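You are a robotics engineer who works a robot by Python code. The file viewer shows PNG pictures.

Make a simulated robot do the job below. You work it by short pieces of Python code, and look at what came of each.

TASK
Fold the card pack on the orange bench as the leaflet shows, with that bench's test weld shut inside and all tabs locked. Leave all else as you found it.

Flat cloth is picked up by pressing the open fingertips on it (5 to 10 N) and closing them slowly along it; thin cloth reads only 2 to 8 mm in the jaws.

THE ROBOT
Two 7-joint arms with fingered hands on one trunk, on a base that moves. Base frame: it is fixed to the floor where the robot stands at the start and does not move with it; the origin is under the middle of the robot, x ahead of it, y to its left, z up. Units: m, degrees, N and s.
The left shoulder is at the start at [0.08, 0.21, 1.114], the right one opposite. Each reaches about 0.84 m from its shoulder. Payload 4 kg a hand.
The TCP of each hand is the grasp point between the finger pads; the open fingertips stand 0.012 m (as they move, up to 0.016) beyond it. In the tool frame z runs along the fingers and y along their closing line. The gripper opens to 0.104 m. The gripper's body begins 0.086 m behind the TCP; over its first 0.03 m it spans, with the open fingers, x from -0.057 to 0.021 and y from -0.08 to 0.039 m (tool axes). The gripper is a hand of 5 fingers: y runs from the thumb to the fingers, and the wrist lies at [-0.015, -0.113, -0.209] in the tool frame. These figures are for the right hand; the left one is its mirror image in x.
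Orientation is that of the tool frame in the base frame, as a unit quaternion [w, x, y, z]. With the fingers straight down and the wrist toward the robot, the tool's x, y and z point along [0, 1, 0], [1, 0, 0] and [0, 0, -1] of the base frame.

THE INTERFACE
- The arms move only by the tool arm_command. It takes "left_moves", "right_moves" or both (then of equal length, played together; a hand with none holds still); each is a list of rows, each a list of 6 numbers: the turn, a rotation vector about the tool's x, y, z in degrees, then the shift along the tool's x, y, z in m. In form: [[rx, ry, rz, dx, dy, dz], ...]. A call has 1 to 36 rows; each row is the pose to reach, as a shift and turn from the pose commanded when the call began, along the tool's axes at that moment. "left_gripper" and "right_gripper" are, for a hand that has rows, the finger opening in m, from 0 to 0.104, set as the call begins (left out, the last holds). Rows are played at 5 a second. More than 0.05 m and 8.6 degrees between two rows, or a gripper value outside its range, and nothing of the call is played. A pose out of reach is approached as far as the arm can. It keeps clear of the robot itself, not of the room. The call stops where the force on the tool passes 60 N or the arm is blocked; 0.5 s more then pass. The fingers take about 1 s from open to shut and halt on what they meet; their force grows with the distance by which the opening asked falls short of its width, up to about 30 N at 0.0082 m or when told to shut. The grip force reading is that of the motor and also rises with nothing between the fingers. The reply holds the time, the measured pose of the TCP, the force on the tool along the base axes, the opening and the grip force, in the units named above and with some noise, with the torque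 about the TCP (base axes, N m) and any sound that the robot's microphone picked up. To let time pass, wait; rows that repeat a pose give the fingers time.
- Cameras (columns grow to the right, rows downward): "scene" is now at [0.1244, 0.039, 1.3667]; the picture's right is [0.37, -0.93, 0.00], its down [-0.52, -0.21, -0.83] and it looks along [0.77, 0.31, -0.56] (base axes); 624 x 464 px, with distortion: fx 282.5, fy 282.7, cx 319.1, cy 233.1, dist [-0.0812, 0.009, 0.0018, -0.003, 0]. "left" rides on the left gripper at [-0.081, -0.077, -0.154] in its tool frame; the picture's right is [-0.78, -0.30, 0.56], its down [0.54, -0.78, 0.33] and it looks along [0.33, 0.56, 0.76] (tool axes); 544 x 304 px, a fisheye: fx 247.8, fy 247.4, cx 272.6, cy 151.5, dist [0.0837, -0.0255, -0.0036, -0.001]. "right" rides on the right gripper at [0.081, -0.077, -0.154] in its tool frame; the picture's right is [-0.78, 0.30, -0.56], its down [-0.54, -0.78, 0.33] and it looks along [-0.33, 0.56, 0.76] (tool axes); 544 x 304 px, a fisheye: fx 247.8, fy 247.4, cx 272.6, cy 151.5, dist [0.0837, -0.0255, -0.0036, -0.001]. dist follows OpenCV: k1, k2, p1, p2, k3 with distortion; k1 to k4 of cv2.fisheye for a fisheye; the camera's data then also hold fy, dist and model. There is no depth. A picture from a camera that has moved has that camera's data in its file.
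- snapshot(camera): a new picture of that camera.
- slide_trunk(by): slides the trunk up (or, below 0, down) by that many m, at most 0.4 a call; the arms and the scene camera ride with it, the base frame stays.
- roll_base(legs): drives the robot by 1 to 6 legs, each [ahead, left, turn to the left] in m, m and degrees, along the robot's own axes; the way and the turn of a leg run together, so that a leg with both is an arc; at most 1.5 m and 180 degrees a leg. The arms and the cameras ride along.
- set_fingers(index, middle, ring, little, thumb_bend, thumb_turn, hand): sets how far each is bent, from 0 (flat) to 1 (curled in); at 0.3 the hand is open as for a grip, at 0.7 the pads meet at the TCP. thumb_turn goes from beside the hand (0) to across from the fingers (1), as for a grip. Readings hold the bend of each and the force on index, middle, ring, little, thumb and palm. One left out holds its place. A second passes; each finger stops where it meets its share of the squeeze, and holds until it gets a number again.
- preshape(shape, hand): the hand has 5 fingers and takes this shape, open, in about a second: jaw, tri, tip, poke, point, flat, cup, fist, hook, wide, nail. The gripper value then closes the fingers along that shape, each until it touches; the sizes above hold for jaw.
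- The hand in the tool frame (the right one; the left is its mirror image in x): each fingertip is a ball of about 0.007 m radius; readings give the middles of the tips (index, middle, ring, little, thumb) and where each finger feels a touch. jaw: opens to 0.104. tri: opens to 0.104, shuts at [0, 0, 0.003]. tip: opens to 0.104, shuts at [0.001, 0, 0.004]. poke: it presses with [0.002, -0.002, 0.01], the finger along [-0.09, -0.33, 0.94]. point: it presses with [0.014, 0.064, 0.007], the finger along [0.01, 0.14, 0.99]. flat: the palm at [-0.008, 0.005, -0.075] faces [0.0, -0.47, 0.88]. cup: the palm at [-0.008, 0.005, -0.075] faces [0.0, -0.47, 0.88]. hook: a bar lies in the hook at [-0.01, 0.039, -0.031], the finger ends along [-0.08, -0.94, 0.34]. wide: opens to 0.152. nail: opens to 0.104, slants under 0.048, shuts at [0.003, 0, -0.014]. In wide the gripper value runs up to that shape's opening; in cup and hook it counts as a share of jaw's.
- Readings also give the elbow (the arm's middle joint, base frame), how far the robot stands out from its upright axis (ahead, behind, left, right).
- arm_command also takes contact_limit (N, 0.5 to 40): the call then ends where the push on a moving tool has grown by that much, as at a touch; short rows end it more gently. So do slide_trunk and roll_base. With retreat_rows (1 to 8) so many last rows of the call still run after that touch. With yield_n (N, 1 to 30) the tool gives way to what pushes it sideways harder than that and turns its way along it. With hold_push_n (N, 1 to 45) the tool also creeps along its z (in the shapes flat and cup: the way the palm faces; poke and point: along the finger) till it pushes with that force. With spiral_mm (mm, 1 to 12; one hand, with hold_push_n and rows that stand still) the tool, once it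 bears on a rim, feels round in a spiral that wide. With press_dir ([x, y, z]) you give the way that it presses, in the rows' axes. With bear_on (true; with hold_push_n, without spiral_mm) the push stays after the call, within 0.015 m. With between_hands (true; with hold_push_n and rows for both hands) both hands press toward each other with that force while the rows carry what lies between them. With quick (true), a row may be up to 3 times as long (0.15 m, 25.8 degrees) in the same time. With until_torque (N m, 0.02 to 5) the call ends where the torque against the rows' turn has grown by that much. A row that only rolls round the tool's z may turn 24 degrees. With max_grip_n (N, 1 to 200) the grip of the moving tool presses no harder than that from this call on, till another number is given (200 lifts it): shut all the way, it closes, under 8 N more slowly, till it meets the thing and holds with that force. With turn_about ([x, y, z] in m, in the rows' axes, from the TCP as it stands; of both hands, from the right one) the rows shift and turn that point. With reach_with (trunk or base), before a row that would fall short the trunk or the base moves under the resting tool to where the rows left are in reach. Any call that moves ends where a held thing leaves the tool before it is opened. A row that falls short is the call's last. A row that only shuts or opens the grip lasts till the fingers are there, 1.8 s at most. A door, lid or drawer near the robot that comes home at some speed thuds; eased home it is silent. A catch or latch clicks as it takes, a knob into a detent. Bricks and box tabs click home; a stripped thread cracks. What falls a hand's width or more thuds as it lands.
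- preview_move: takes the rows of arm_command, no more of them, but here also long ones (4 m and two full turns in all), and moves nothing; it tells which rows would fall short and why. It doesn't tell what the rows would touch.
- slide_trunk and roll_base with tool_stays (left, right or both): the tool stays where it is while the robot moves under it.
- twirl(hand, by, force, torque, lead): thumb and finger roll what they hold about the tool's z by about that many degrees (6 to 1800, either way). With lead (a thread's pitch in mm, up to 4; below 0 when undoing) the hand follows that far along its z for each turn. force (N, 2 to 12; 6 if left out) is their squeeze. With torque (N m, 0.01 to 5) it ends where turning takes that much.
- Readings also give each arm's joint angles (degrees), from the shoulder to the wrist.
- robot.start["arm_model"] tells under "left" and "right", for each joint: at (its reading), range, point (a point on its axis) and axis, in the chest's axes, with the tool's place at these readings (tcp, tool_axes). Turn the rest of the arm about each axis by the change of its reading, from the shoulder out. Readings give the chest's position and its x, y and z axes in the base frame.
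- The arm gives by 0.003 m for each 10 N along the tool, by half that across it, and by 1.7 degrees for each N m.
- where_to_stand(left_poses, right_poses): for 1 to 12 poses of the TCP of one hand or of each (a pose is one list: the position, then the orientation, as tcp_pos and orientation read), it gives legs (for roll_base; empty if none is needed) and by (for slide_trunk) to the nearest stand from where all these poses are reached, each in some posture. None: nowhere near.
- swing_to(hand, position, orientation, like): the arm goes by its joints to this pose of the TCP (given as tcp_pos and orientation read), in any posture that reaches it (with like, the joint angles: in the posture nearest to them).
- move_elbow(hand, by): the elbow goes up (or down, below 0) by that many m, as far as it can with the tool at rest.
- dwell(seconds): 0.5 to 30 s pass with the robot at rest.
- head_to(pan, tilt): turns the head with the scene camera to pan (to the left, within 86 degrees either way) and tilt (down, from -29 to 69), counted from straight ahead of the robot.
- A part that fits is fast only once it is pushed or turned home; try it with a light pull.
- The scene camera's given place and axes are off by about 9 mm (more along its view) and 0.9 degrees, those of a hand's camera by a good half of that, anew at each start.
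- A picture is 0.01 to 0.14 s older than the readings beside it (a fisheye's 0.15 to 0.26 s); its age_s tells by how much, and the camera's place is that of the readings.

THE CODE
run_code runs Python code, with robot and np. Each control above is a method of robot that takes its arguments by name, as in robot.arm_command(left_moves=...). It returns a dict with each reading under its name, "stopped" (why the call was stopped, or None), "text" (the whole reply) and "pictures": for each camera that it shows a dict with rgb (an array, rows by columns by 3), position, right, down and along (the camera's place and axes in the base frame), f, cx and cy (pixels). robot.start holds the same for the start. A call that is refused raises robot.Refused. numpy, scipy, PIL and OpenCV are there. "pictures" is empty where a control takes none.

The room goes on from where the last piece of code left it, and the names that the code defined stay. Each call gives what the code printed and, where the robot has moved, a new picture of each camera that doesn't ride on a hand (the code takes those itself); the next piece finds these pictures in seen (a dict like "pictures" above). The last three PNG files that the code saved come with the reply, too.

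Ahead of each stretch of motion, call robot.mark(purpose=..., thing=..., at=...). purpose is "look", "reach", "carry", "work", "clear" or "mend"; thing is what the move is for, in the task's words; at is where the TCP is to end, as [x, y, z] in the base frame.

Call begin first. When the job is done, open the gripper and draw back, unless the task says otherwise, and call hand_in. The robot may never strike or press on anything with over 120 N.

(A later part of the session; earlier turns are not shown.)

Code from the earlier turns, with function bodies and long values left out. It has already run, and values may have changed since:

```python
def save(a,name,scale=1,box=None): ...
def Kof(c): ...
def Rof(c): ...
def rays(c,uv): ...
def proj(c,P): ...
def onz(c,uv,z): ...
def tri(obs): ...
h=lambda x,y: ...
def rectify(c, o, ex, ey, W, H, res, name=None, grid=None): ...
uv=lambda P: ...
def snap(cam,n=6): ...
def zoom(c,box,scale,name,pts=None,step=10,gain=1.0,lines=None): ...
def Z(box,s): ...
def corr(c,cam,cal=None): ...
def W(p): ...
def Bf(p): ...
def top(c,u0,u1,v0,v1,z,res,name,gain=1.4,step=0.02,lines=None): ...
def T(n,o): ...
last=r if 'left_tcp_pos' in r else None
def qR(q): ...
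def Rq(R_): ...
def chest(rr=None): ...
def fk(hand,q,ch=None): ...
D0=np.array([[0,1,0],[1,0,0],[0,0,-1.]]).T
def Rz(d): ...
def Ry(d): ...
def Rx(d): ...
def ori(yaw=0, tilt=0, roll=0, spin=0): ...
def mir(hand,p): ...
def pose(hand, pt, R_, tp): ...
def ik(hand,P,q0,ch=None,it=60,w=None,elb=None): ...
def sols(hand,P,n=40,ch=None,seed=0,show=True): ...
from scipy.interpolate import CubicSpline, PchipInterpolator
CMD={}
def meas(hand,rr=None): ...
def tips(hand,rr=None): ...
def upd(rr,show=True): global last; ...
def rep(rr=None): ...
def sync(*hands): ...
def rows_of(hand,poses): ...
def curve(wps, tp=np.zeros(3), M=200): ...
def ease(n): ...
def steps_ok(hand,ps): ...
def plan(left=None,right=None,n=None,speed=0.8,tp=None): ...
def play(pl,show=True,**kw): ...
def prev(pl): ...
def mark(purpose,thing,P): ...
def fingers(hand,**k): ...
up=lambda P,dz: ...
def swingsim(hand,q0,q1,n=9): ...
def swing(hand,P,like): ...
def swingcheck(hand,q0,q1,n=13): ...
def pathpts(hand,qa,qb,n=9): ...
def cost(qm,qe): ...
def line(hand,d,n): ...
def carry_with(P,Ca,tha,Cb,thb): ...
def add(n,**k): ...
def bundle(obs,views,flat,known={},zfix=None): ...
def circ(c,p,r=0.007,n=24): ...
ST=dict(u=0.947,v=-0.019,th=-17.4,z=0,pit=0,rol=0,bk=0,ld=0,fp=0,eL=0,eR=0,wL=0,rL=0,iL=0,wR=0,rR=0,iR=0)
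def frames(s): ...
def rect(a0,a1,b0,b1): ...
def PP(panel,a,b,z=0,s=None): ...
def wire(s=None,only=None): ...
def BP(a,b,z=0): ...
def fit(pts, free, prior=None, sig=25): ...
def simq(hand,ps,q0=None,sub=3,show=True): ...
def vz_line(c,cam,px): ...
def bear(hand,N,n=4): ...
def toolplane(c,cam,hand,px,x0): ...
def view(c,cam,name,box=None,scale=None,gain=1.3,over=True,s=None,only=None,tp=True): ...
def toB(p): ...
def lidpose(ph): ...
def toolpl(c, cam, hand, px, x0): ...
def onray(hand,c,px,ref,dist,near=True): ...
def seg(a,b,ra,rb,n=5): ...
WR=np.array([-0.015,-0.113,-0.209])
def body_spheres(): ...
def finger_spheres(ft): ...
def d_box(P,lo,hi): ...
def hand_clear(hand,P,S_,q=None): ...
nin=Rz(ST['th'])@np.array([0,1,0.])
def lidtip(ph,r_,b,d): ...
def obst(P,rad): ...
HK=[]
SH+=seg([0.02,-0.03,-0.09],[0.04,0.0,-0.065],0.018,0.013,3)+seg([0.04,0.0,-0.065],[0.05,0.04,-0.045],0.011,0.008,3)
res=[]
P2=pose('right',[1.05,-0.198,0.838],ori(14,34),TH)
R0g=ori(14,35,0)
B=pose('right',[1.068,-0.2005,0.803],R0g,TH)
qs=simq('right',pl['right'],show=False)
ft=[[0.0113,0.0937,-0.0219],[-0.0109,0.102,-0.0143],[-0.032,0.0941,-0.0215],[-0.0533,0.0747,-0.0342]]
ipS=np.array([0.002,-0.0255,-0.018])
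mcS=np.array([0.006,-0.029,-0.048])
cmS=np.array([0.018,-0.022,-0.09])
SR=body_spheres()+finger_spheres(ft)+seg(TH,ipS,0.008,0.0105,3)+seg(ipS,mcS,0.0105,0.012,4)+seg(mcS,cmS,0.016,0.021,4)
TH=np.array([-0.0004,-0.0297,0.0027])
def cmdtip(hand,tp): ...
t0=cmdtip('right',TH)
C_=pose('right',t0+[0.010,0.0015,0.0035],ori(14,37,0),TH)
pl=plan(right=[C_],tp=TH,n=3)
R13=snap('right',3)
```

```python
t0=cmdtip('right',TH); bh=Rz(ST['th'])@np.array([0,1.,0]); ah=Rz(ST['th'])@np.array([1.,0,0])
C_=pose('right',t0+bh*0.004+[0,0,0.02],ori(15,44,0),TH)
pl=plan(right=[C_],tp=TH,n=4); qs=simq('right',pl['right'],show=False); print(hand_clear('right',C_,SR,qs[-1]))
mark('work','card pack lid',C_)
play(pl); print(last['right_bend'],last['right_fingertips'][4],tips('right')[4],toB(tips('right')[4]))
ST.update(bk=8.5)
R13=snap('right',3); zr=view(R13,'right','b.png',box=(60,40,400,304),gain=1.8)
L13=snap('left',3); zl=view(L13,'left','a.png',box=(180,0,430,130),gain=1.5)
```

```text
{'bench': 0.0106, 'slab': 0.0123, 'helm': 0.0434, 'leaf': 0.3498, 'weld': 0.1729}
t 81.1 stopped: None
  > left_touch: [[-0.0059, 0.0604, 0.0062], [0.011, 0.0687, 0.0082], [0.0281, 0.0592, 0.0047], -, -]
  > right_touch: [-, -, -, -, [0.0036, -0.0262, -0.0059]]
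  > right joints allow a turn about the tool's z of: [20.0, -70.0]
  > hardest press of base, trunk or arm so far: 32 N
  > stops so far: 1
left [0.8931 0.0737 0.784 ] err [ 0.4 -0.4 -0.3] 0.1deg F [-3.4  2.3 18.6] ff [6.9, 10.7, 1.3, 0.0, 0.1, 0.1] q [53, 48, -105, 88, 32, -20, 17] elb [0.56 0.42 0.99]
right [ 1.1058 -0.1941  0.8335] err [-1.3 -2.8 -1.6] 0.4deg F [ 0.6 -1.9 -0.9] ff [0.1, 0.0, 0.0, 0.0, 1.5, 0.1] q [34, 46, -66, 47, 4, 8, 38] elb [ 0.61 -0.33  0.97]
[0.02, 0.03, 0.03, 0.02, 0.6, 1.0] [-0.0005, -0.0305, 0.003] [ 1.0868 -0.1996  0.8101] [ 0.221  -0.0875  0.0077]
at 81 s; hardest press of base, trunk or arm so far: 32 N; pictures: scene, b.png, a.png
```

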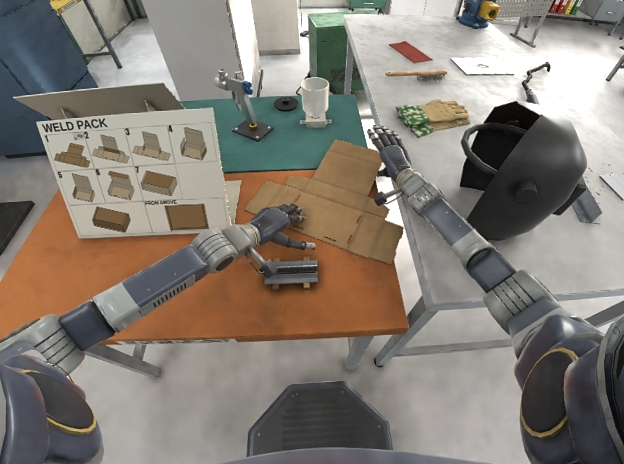

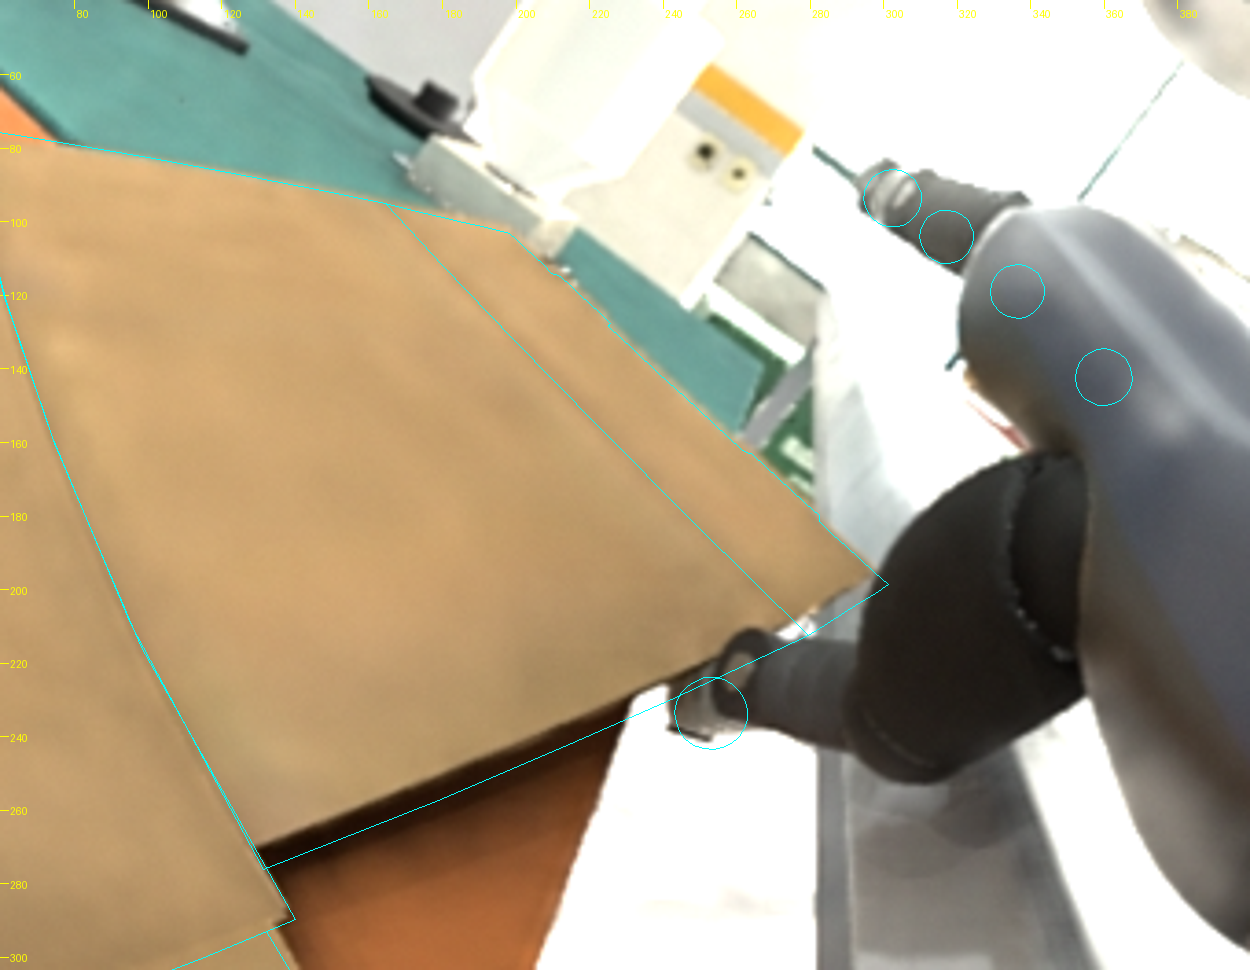

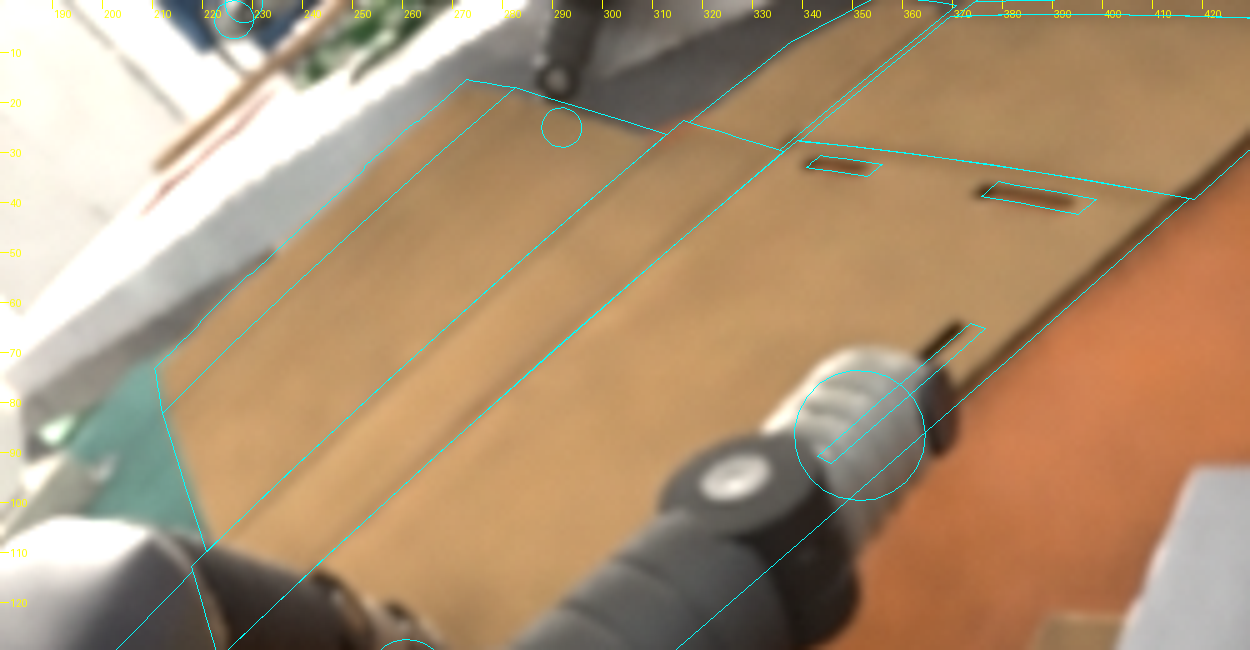

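```python
CP=np.array([0.0036,-0.0262,-0.0059]); c0=toB(cmdtip('right',CP)); print(c0,np.hypot(c0[0]-0.0675,c0[2]),np.degrees(np.arctan2(c0[2],c0[0]-0.0675)))
ipS=onray('right',R13,(261,223),TH,0.0235); print(ipS)
ipS=ipS-[0.0095,0,0]; DIST=(TH-ipS)/np.linalg.norm(TH-ipS); print(DIST)
mcS=np.array([0.006,-0.033,-0.048]); SR=body_spheres()+finger_spheres(ft)+seg(TH,ipS,0.008,0.0105,3)+seg(ipS,mcS,0.0105,0.012,4)+seg(mcS,cmS,0.016,0.021,4)
def lid_clear(P,ph,S_):
    pts=np.array([toB(P[0]+P[1]@s[0]) for s in S_]); rad=np.array([s[1] for s in S_]); c,s=np.cos(np.radians(ph)),np.sin(np.radians(ph))
    q=np.c_[(pts[:,0]-0.0675)*c+pts[:,2]*s,pts[:,1],-(pts[:,0]-0.0675)*s+pts[:,2]*c]
    return round(float(min((d_box(q,[0,-.0877,-.002],[.229,.0877,0])-rad).min(),(d_box(q,[0,-.157,-.002],[.05,.157,0])-rad).min())),4)
SRb=body_spheres()+finger_spheres(ft)+seg(mcS,cmS,0.016,0.021,4)
qq=np.array(last['right_joint angles'])
for ph in(16,25,35,50,70,90,115):
    cp=lidtip(ph,0.148,-0.084,0.0); n_=Rz(ST['th'])@np.array([np.sin(np.radians(ph)),0,-np.cos(np.radians(ph))]); res=[]
    for yw in range(10,51,5):
      for tl in range(35,61,5):
        for rl in range(0,61,10):
            R_=ori(yw,tl,rl); P=pose('right',cp,R_,CP); wr=P[0]+R_@WR
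            if wr[1]<-0.275: continue
            d=R_@DIST; res.append((np.degrees(np.arctan2(d@bh,d@n_)),yw,tl,rl,P))
    k=0
    for sp,yw,tl,rl,P in sorted(res,key=lambda x:-x[0]):
        c=hand_clear('right',P,SR)
        if min(c['bench'],c['slab'])<0.008 or lid_clear(P,ph,SRb)<0.004: continue
        q,e=ik('right',P,qq); c=hand_clear('right',P,SR,q)
        if c['helm']<0.025 or c['slab']<0.008 or e>1e-3: continue
        print(ph,round(sp),yw,tl,rl,{k_:c[k_] for k_ in('slab','helm')},lid_clear(P,ph,SRb),q.round()); k+=1
        if k>=3: break
```

```text
[ 0.2157 -0.0837  0.0188] 0.14942755241436412 7.212255857302738
[ 0.0075 -0.0312 -0.0194]
[0.072  0.0675 0.9951]
16 45 10 45 20 {'slab': 0.0161, 'helm': 0.0393} 0.0213 [ 36.  45. -66.  50.  12.   7.  49.]
16 45 15 50 10 {'slab': 0.0149, 'helm': 0.0366} 0.0199 [ 36.  44. -64.  48.   7.  14.  42.]
16 42 10 50 10 {'slab': 0.0149, 'helm': 0.0557} 0.019 [ 32.  38. -52.  51.   6.   9.  34.]
25 52 10 50 30 {'slab': 0.0201, 'helm': 0.0409} 0.0221 [ 38.  41. -61.  54.  15.   9.  50.]
25 48 10 55 20 {'slab': 0.0121, 'helm': 0.0536} 0.0205 [ 33.  35. -49.  55.   9.  12.  37.]
25 46 15 55 10 {'slab': 0.0182, 'helm': 0.0435} 0.0207 [ 37.  40. -59.  53.   6.  15.  38.]
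35 62 10 55 50 {'slab': 0.008, 'helm': 0.0462} 0.0224 [ 38.  36. -57.  57.  23.  11.  57.]
35 57 10 55 40 {'slab': 0.0174, 'helm': 0.0499} 0.0226 [ 38.  35. -54.  59.  18.   9.  50.]
35 57 10 50 40 {'slab': 0.0317, 'helm': 0.0417} 0.0234 [ 42.  41. -65.  59.  19.   6.  58.]
50 71 20 60 60 {'slab': 0.0175, 'helm': 0.039} 0.0233 [ 47.  40. -71.  62.  27.  14.  71.]
50 69 15 55 60 {'slab': 0.027, 'helm': 0.0419} 0.0234 [ 48.  39. -70.  65.  27.   9.  70.]
50 67 10 50 60 {'slab': 0.0363, 'helm': 0.0453} 0.0236 [ 48.  39. -69.  66.  27.   4.  69.]
70 75 25 60 60 {'slab': 0.0432, 'helm': 0.0492} 0.0232 [ 57.  41. -82.  75.  27.  10.  73.]
70 74 20 55 60 {'slab': 0.0527, 'helm': 0.0526} 0.023 [ 57.  41. -81.  76.  27.   5.  73.]
70 73 15 50 60 {'slab': 0.062, 'helm': 0.0561} 0.0228 [ 57.  41. -80.  78.  27.   1.  73.]
90 89 20 35 40 {'slab': 0.1179, 'helm': 0.0489} 0.015 [  59.   70. -102.   87.   35.   -2.   77.]
90 88 25 35 30 {'slab': 0.1284, 'helm': 0.0413} 0.0129 [  57.   76. -106.   87.   34.    0.   74.]
90 88 15 35 50 {'slab': 0.1019, 'helm': 0.0604} 0.0173 [ 61.  62. -98.  88.  35.  -3.  78.]
115 121 45 35 20 {'slab': 0.1355, 'helm': 0.0477} 0.0127 [  54.   85. -116.   89.   25.   16.   75.]
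115 120 50 35 10 {'slab': 0.1418, 'helm': 0.0504} 0.0111 [  54.   86. -115.   90.   20.   16.   71.]
115 120 40 35 30 {'slab': 0.1223, 'helm': 0.0498} 0.0147 [  55.   83. -116.   88.   30.   16.   79.]
at 81 s; hardest press of base, trunk or arm so far: 32 N; pictures: none, as the robot has not moved
```

```python
KO=np.array([[7.2,15,44,0,0.010,0],[16,12,46,15,0.010,0.001],[25,11,49,28,0.011,0.001],[35,11,50,40,0.013,0.001],[55,14,50,55,0.016,0.001],[70,18,47,55,0.017,0.001],[90,25,38,42,0.017,0.0],[120,35,35,30,0.017,0.0]])
def lidpose(ph,r_=0.149,b0=-0.0877):
    yw,tl,rl,L_,pre=[PchipInterpolator(KO[:,0],KO[:,i])(ph) for i in range(1,6)]
    R_=ori(yw,tl,rl); n_=Rz(ST['th'])@np.array([np.sin(np.radians(ph)),0,-np.cos(np.radians(ph))]); d=R_@DIST
    sp=np.arctan2(d@bh,d@n_); m=-np.cos(sp)*bh+np.sin(sp)*n_
    return pose('right',lidtip(ph,r_,b0+pre,0)+0.009*m,R_,TH-DIST*L_)
off=CMD['right'][0]-lidpose(7.2)[0]; print(Rz(ST['th']).T@off)
OFFB=(off@bh)*bh
def lp(ph):
    P=lidpose(ph); w=np.clip(1-(ph-7.2)/40,0,1); return (P[0]+OFFB+(off-OFFB)*w,P[1])
ps=[lp(7.2+(55-7.2)*t) for t in ease(13)]; print(steps_ok('right',ps))
qs=simq('right',ps,show=False); print([ (hand_clear('right',P,SR,q)['helm'],hand_clear('right',P,SR,q)['slab']) for P,q in zip(ps[::2],qs[::2])])
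mark('work','card pack lid',ps[-1])
play({'right':ps}); print(last['right_fingertips'][4],toB(tips('right')[4]))
ST.update(bk=55)
S14,R14,L14=snap('scene',3),snap('right',3),snap('left',3); zs=view(S14,'scene','a.png'); zl=view(L14,'left','b.png',box=(100,0,430,160),gain=1.5); zr=view(R14,'right','c.png',box=(0,0,450,304),gain=1.5)
```

```text
[0.     0.005  0.0036]
True
[(0.0422, 0.0141), (0.0382, 0.0184), (0.0379, 0.0254), (0.0377, 0.0296), (0.0378, 0.0364), (0.0377, 0.0432), (0.0402, 0.0499)]
t 84.3 stopped: None
  > left_touch: [[-0.0068, 0.0611, 0.0054], [0.0098, 0.0679, 0.008], [0.028, 0.0596, 0.0049], -, -]
  > right_touch: [-, -, -, -, [0.0026, -0.033, -0.0077]]
  > right joints allow a turn about the tool's z of: [160.0, -70.0]
  > hardest press of base, trunk or arm so far: 32 N
  > stops so far: 1
left [0.8941 0.0739 0.7855] err [ 1.4 -0.2  1.2] 0.2deg F [-2.2  2.4 19.2] ff [5.9, 11.1, 1.9, 0.0, 0.1, 0.1] q [53, 48, -104, 88, 32, -20, 17] elb [0.56 0.42 0.99]
right [ 1.0653 -0.1754  0.928 ] err [-0.2 -2.5 -1.6] 0.2deg F [ 0.7 -0.5 -1.2] ff [0.1, 0.0, 0.0, 0.0, 1.7, 0.0] q [49, 45, -76, 66, 27, 6, 72] elb [ 0.56 -0.36  0.97]
[-0.0016, -0.0299, 0.0022] [ 0.1651 -0.0734  0.1103]
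at 84 s; hardest press of base, trunk or arm so far: 32 N; pictures: scene, a.png, b.png, c.png
```

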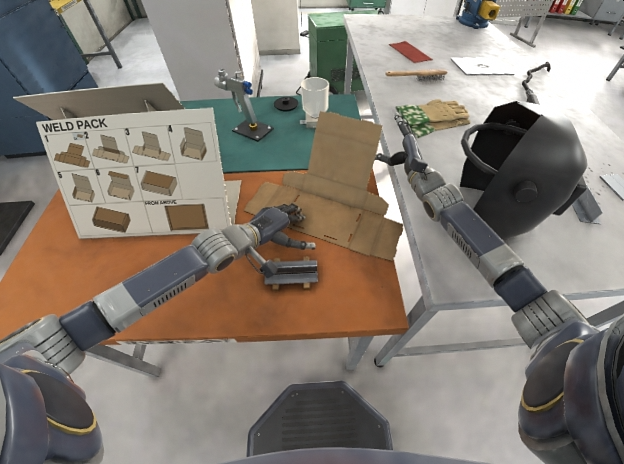

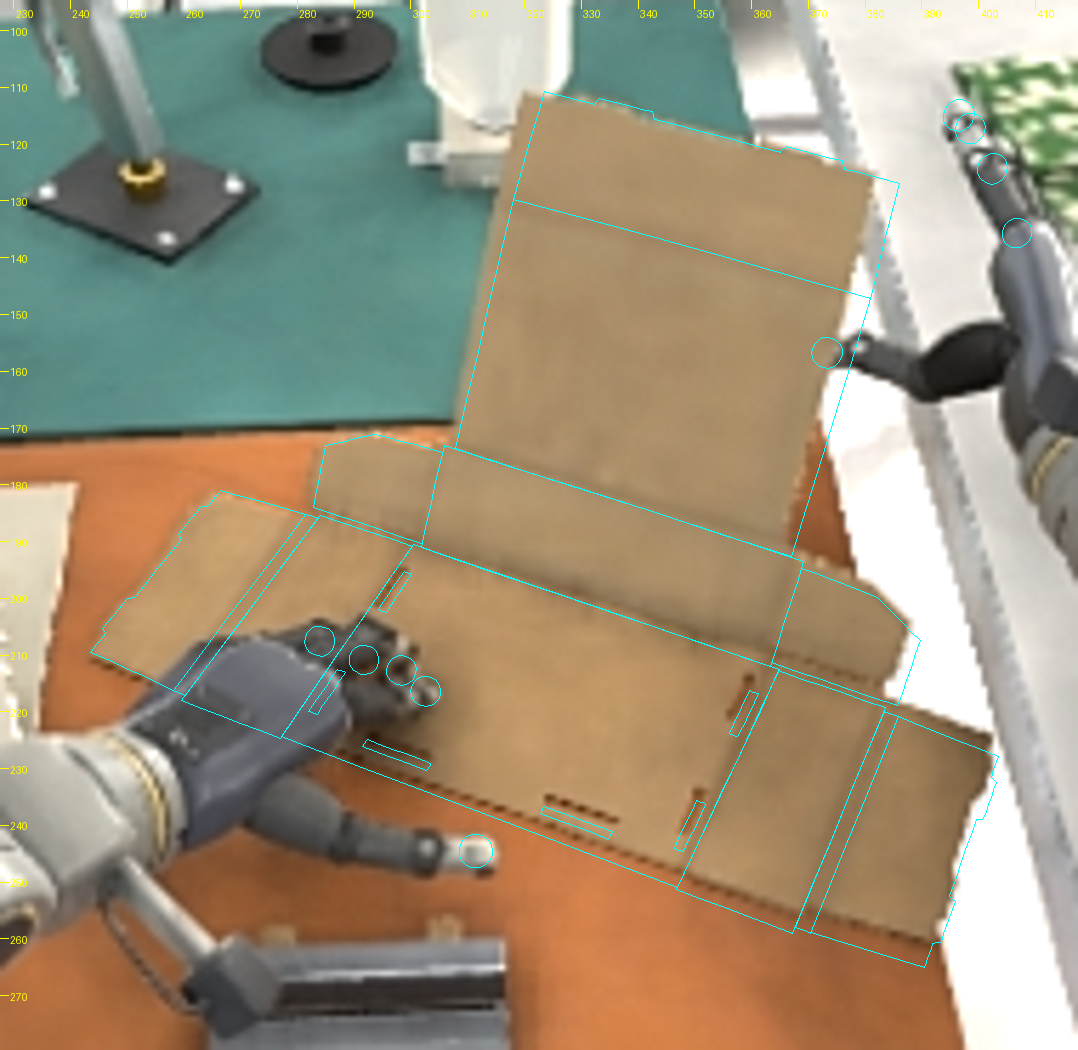

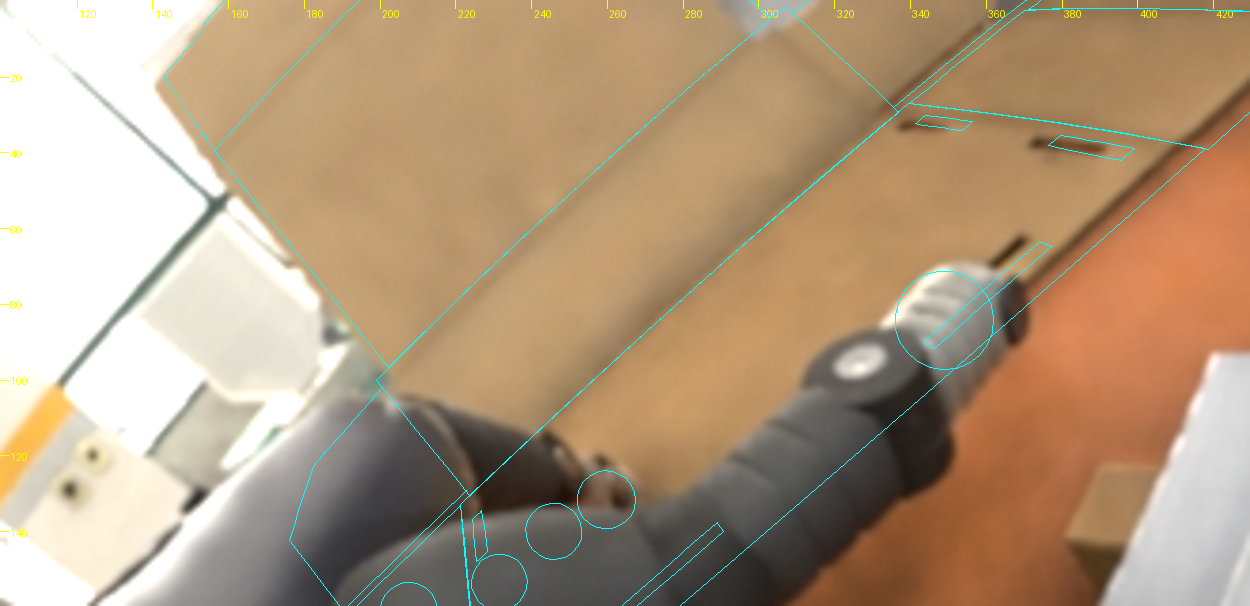

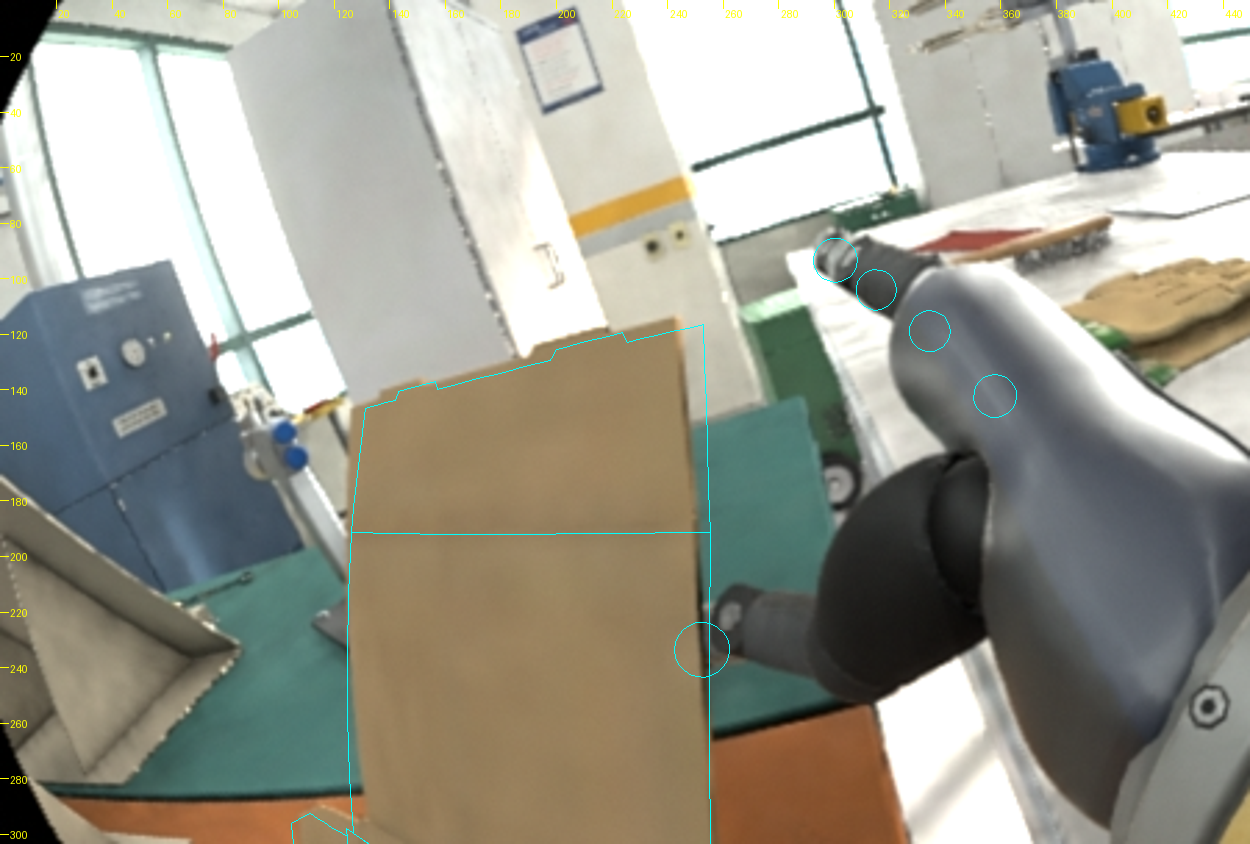

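```python
fit([(S14,'scene',zs(581,808),'base',-.0545,-.045),(S14,'scene',zs(689,815),'base',-.035,-.092),(S14,'scene',zs(741,699),'base',.035,-.092),(S14,'scene',zs(393,588),'base',.035,.092),(S14,'scene',zs(525,91),'fp',.05,.085),(S14,'scene',zs(874,174),'fp',.05,-.085),
(L14,'left',zl(919,125),'base',.035,-.092),(L14,'left',zl(1067,146),'base',-.035,-.092),(L14,'left',zl(155,87),'fp',.05,.085),(R14,'right',zr(680,318),'fp',.05,-.085),(R14,'right',zr(354,406),'fp',.05,.085)],['u','v','th','bk','ld','rol','pit','z'])
print(toB(tips('right')[4]))
zs=view(S14,'scene','a.png')
```

```text
{'u': 0.9369, 'v': -0.0195, 'th': -26.5, 'bk': 43.2, 'ld': 16.0, 'rol': -0.5, 'pit': -0.5, 'z': 0.0003} res [-0.6  0.6  0.3 -0.4  0.2  0.1 -0.2 -0.4  0.6 -0.7  1.8 -0.4  0.7 -0.2 -0.5  0.2 -1.7  0.2  0.1  0.1  0.3  1.1]
[ 0.159  -0.079   0.1103]
at 84 s; hardest press of base, trunk or arm so far: 32 N; pictures: a.png
```

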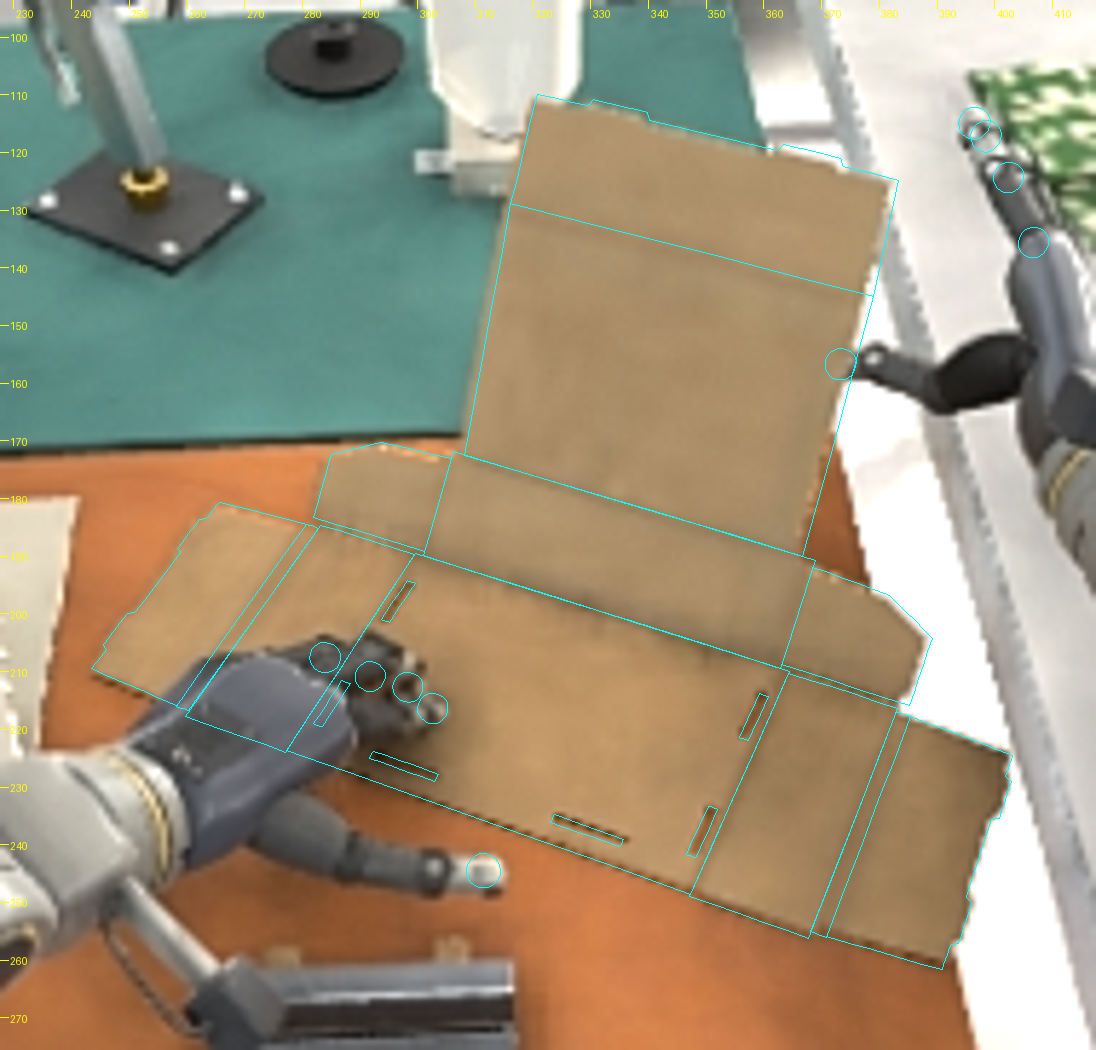

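```python
ST.update(rol=0,pit=0,z=0,u=0.9365)
bh=Rz(ST['th'])@np.array([0,1.,0]); ah=Rz(ST['th'])@np.array([1.,0,0])
t0=toB(cmdtip('right',TH)); a0=np.degrees(np.arctan2(t0[2],t0[0]-0.0675)); r0=np.hypot(t0[2],t0[0]-0.0675); print(t0,a0,r0)
KO=np.array([[a0,14,50,55,r0,t0[1]],[68,18,47,55,0.142,t0[1]+0.003],[90,24,41,48,0.128,t0[1]+0.007],[116,31,38,40,0.120,t0[1]+0.009]])
def lp(an):
    yw,tl,rl,r_,b=[PchipInterpolator(KO[:,0],KO[:,i])(an) for i in range(1,6)]
    return pose('right',lidtip(an,r_,b,0),ori(yw,tl,rl),TH)
ps=[lp(a0+(116-a0)*t) for t in ease(12)]; print(steps_ok('right',ps))
qs=simq('right',ps,show=False)
for P,q,t in list(zip(ps,qs,ease(12)))[1::2]: print(hand_clear('right',P,SR,q),lid_clear(P,a0+(116-a0)*t+8,SRb),q.round())
mark('work','card pack back wall',ps[-1])
play({'right':ps}); print(last['right_fingertips'][4],toB(tips('right')[4]))
ST.update(bk=112,ld=15)
S15,R15,L15=snap('scene',3),snap('right',3),snap('left',3); zs=view(S15,'scene','a.png'); zl=view(L15,'left','b.png',box=(100,0,430,200),gain=1.5); zr=view(R15,'right','c.png',box=(0,0,450,304),gain=1.5)
```

```text
[ 0.1582 -0.0756  0.1128] 51.20570262790761 0.1447371715756574
True
{'bench': 0.1192, 'slab': 0.0654, 'helm': 0.0422, 'leaf': 0.3544, 'weld': 0.263} 0.0136 [ 52.  49. -82.  70.  28.   5.  75.]
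{'bench': 0.1277, 'slab': 0.0803, 'helm': 0.0447, 'leaf': 0.3397, 'weld': 0.2432} 0.012 [ 55.  54. -90.  75.  30.   5.  79.]
{'bench': 0.1247, 'slab': 0.0874, 'helm': 0.0479, 'leaf': 0.3244, 'weld': 0.2149} 0.0107 [ 57.  61. -98.  79.  31.   6.  82.]
{'bench': 0.1187, 'slab': 0.0905, 'helm': 0.0551, 'leaf': 0.3111, 'weld': 0.1883} 0.0127 [  57.   65. -103.   82.   30.    7.   82.]
{'bench': 0.1093, 'slab': 0.0905, 'helm': 0.063, 'leaf': 0.2993, 'weld': 0.1625} 0.0172 [  57.   67. -106.   85.   28.    8.   81.]
{'bench': 0.102, 'slab': 0.0893, 'helm': 0.0681, 'leaf': 0.2928, 'weld': 0.1468} 0.0205 [  58.   67. -108.   86.   27.    8.   80.]
t 87.0 stopped: None
  > left_touch: [[-0.0061, 0.0606, 0.0053], [0.0098, 0.0687, 0.0081], [0.0286, 0.0582, 0.0042], -, -]
  > right_touch: [-, -, -, -, [0.0057, -0.0351, 0.0102]]
  > right joints allow a turn about the tool's z of: [180.0, -260.0]
  > hardest press of base, trunk or arm so far: 32 N
  > stops so far: 1
left [0.894  0.0738 0.7854] err [ 1.4 -0.3  1.1] 0.2deg F [-2.4  3.5 18.1] ff [6.2, 11.0, 1.9, 0.0, 0.1, 0.0] q [53, 48, -104, 88, 32, -20, 17] elb [0.56 0.42 0.99]
right [ 0.9448 -0.0861  0.9257] err [-0.5 -0.6 -0.4] 0.5deg F [ 0.3 -1.2  1.1] ff [0.1, 0.0, 0.0, 0.0, 1.4, 0.1] q [59, 67, -108, 87, 27, 8, 79] elb [ 0.57 -0.44  1.07]
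[0.0002, -0.0281, 0.0031] [ 0.0155 -0.0659  0.1082]
at 87 s; hardest press of base, trunk or arm so far: 32 N; pictures: scene, a.png, b.png, c.png
```

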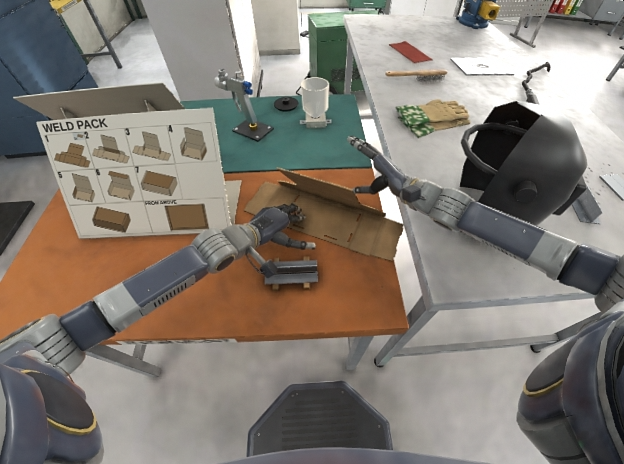

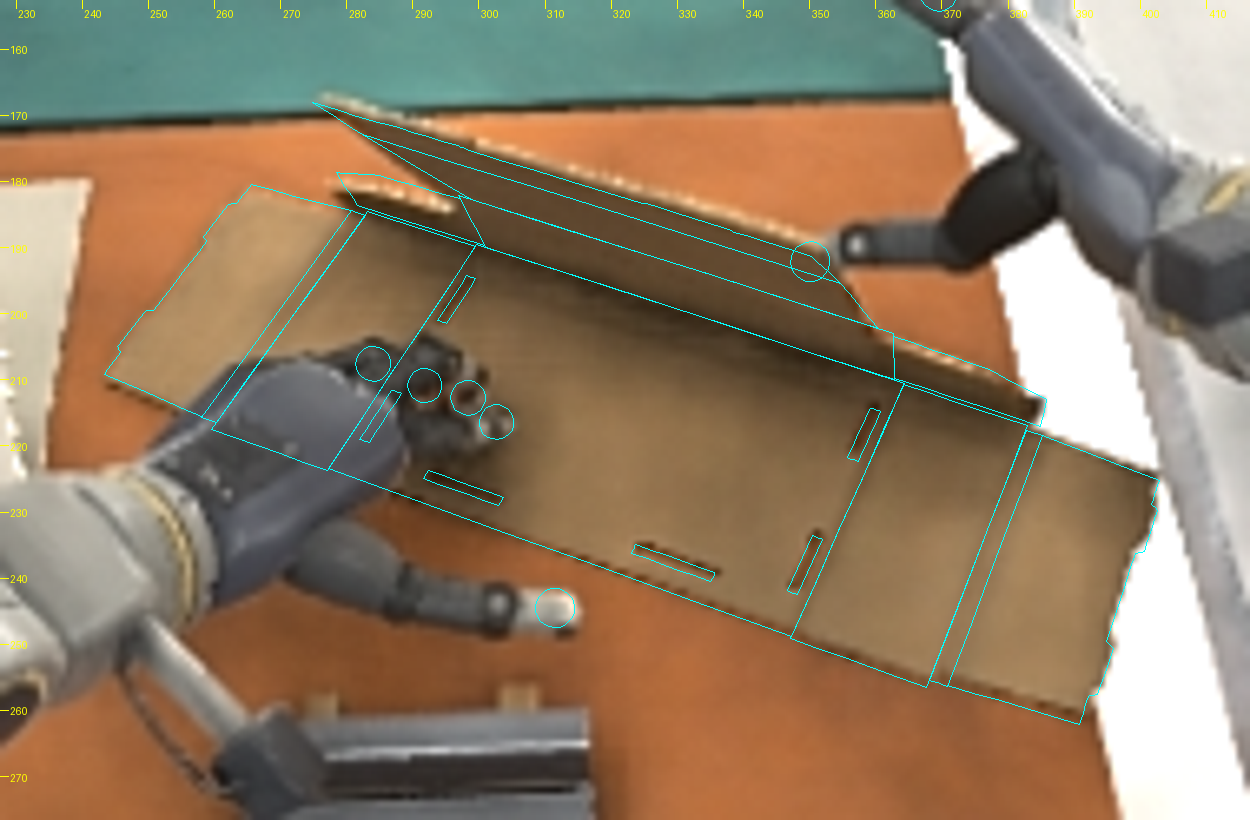

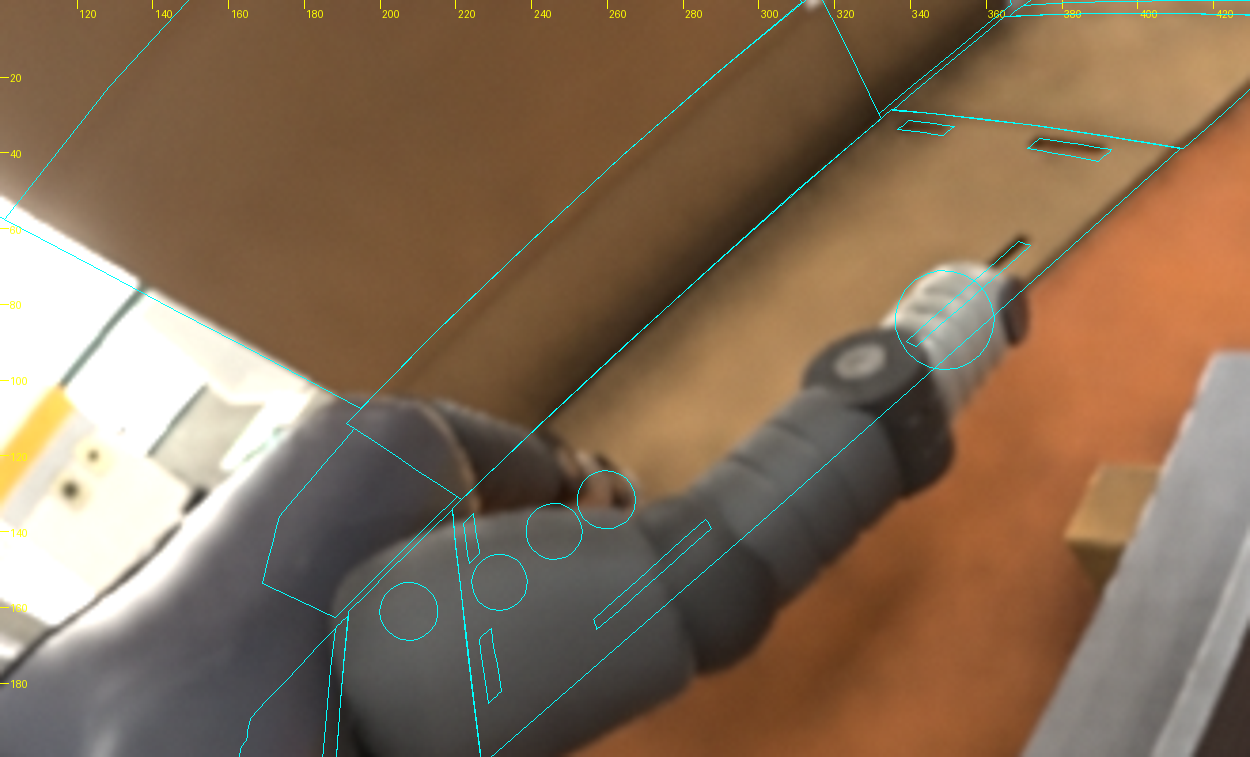

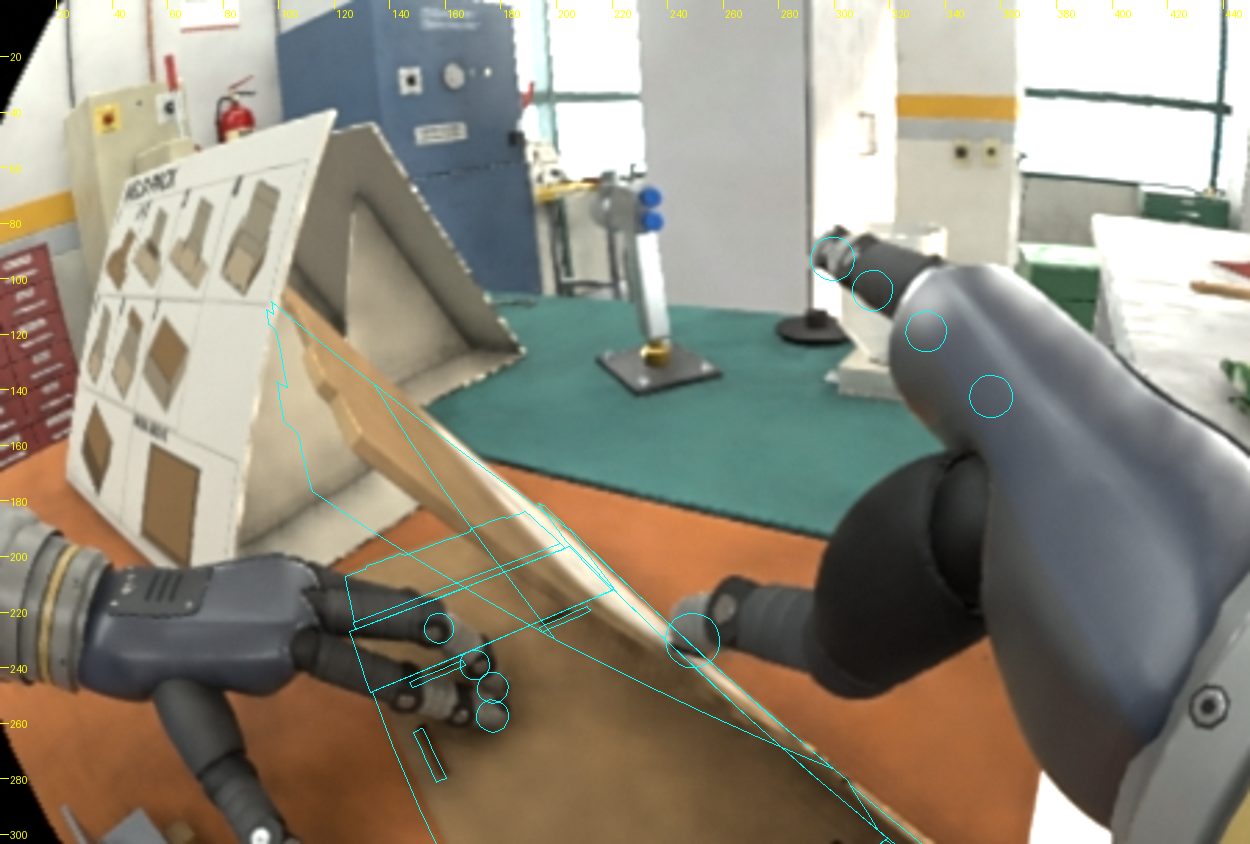

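```python
R_=CMD['right'][1]
A=pose('right',lidtip(100,0.122,-0.072,0),ori(27,39,42),TH); B=pose('right',lidtip(86,0.124,-0.095,0),ori(20,38,35),TH); C_=pose('right',lidtip(84,0.125,-0.118,0),ori(14,34,22),TH)
pl=plan(right=[A,B,C_],tp=TH,speed=0.6); qs=simq('right',pl['right'],show=False); print([hand_clear('right',P,SR,q)['helm'] for P,q in zip(pl['right'],qs)])
mark('clear','card pack back wall',C_)
play(pl)
ST.update(bk=94,ld=1)
S16,R16,L16=snap('scene',3),snap('right',3),snap('left',3); zs=view(S16,'scene','a.png'); zl=view(L16,'left','b.png',box=(100,0,430,200),gain=1.5); zr=view(R16,'right','c.png',box=(0,0,450,304),gain=1.5)
```

```text
[0.0627, 0.0541, 0.0488, 0.0499, 0.0508, 0.0565, 0.06]
t 88.9 stopped: None
  > left_touch: [[-0.0063, 0.0606, 0.0046], [0.0104, 0.0677, 0.008], [0.0281, 0.0593, 0.0055], -, -]
  > right joints allow a turn about the tool's z of: [170.0, -220.0]
  > hardest press of base, trunk or arm so far: 32 N
  > stops so far: 1
left [0.894  0.0738 0.7853] err [ 1.4 -0.3  1. ] 0.2deg F [-2.2  2.9 19.4] ff [6.4, 11.1, 1.9, 0.1, 0.0, 0.0] q [53, 48, -104, 88, 32, -20, 17] elb [0.56 0.42 0.99]
right [ 0.9801 -0.1643  0.9441] err [ 0.2 -2.4 -0.2] 0.3deg F [ 0.  -0.2  1. ] ff [0.0, 0.0, 0.0, 0.0, 0.1, 0.1] q [63, 67, -99, 93, 17, -16, 75] elb [ 0.55 -0.45  1.07]
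at 89 s; hardest press of base, trunk or arm so far: 32 N; pictures: scene, a.png, b.png, c.png
```

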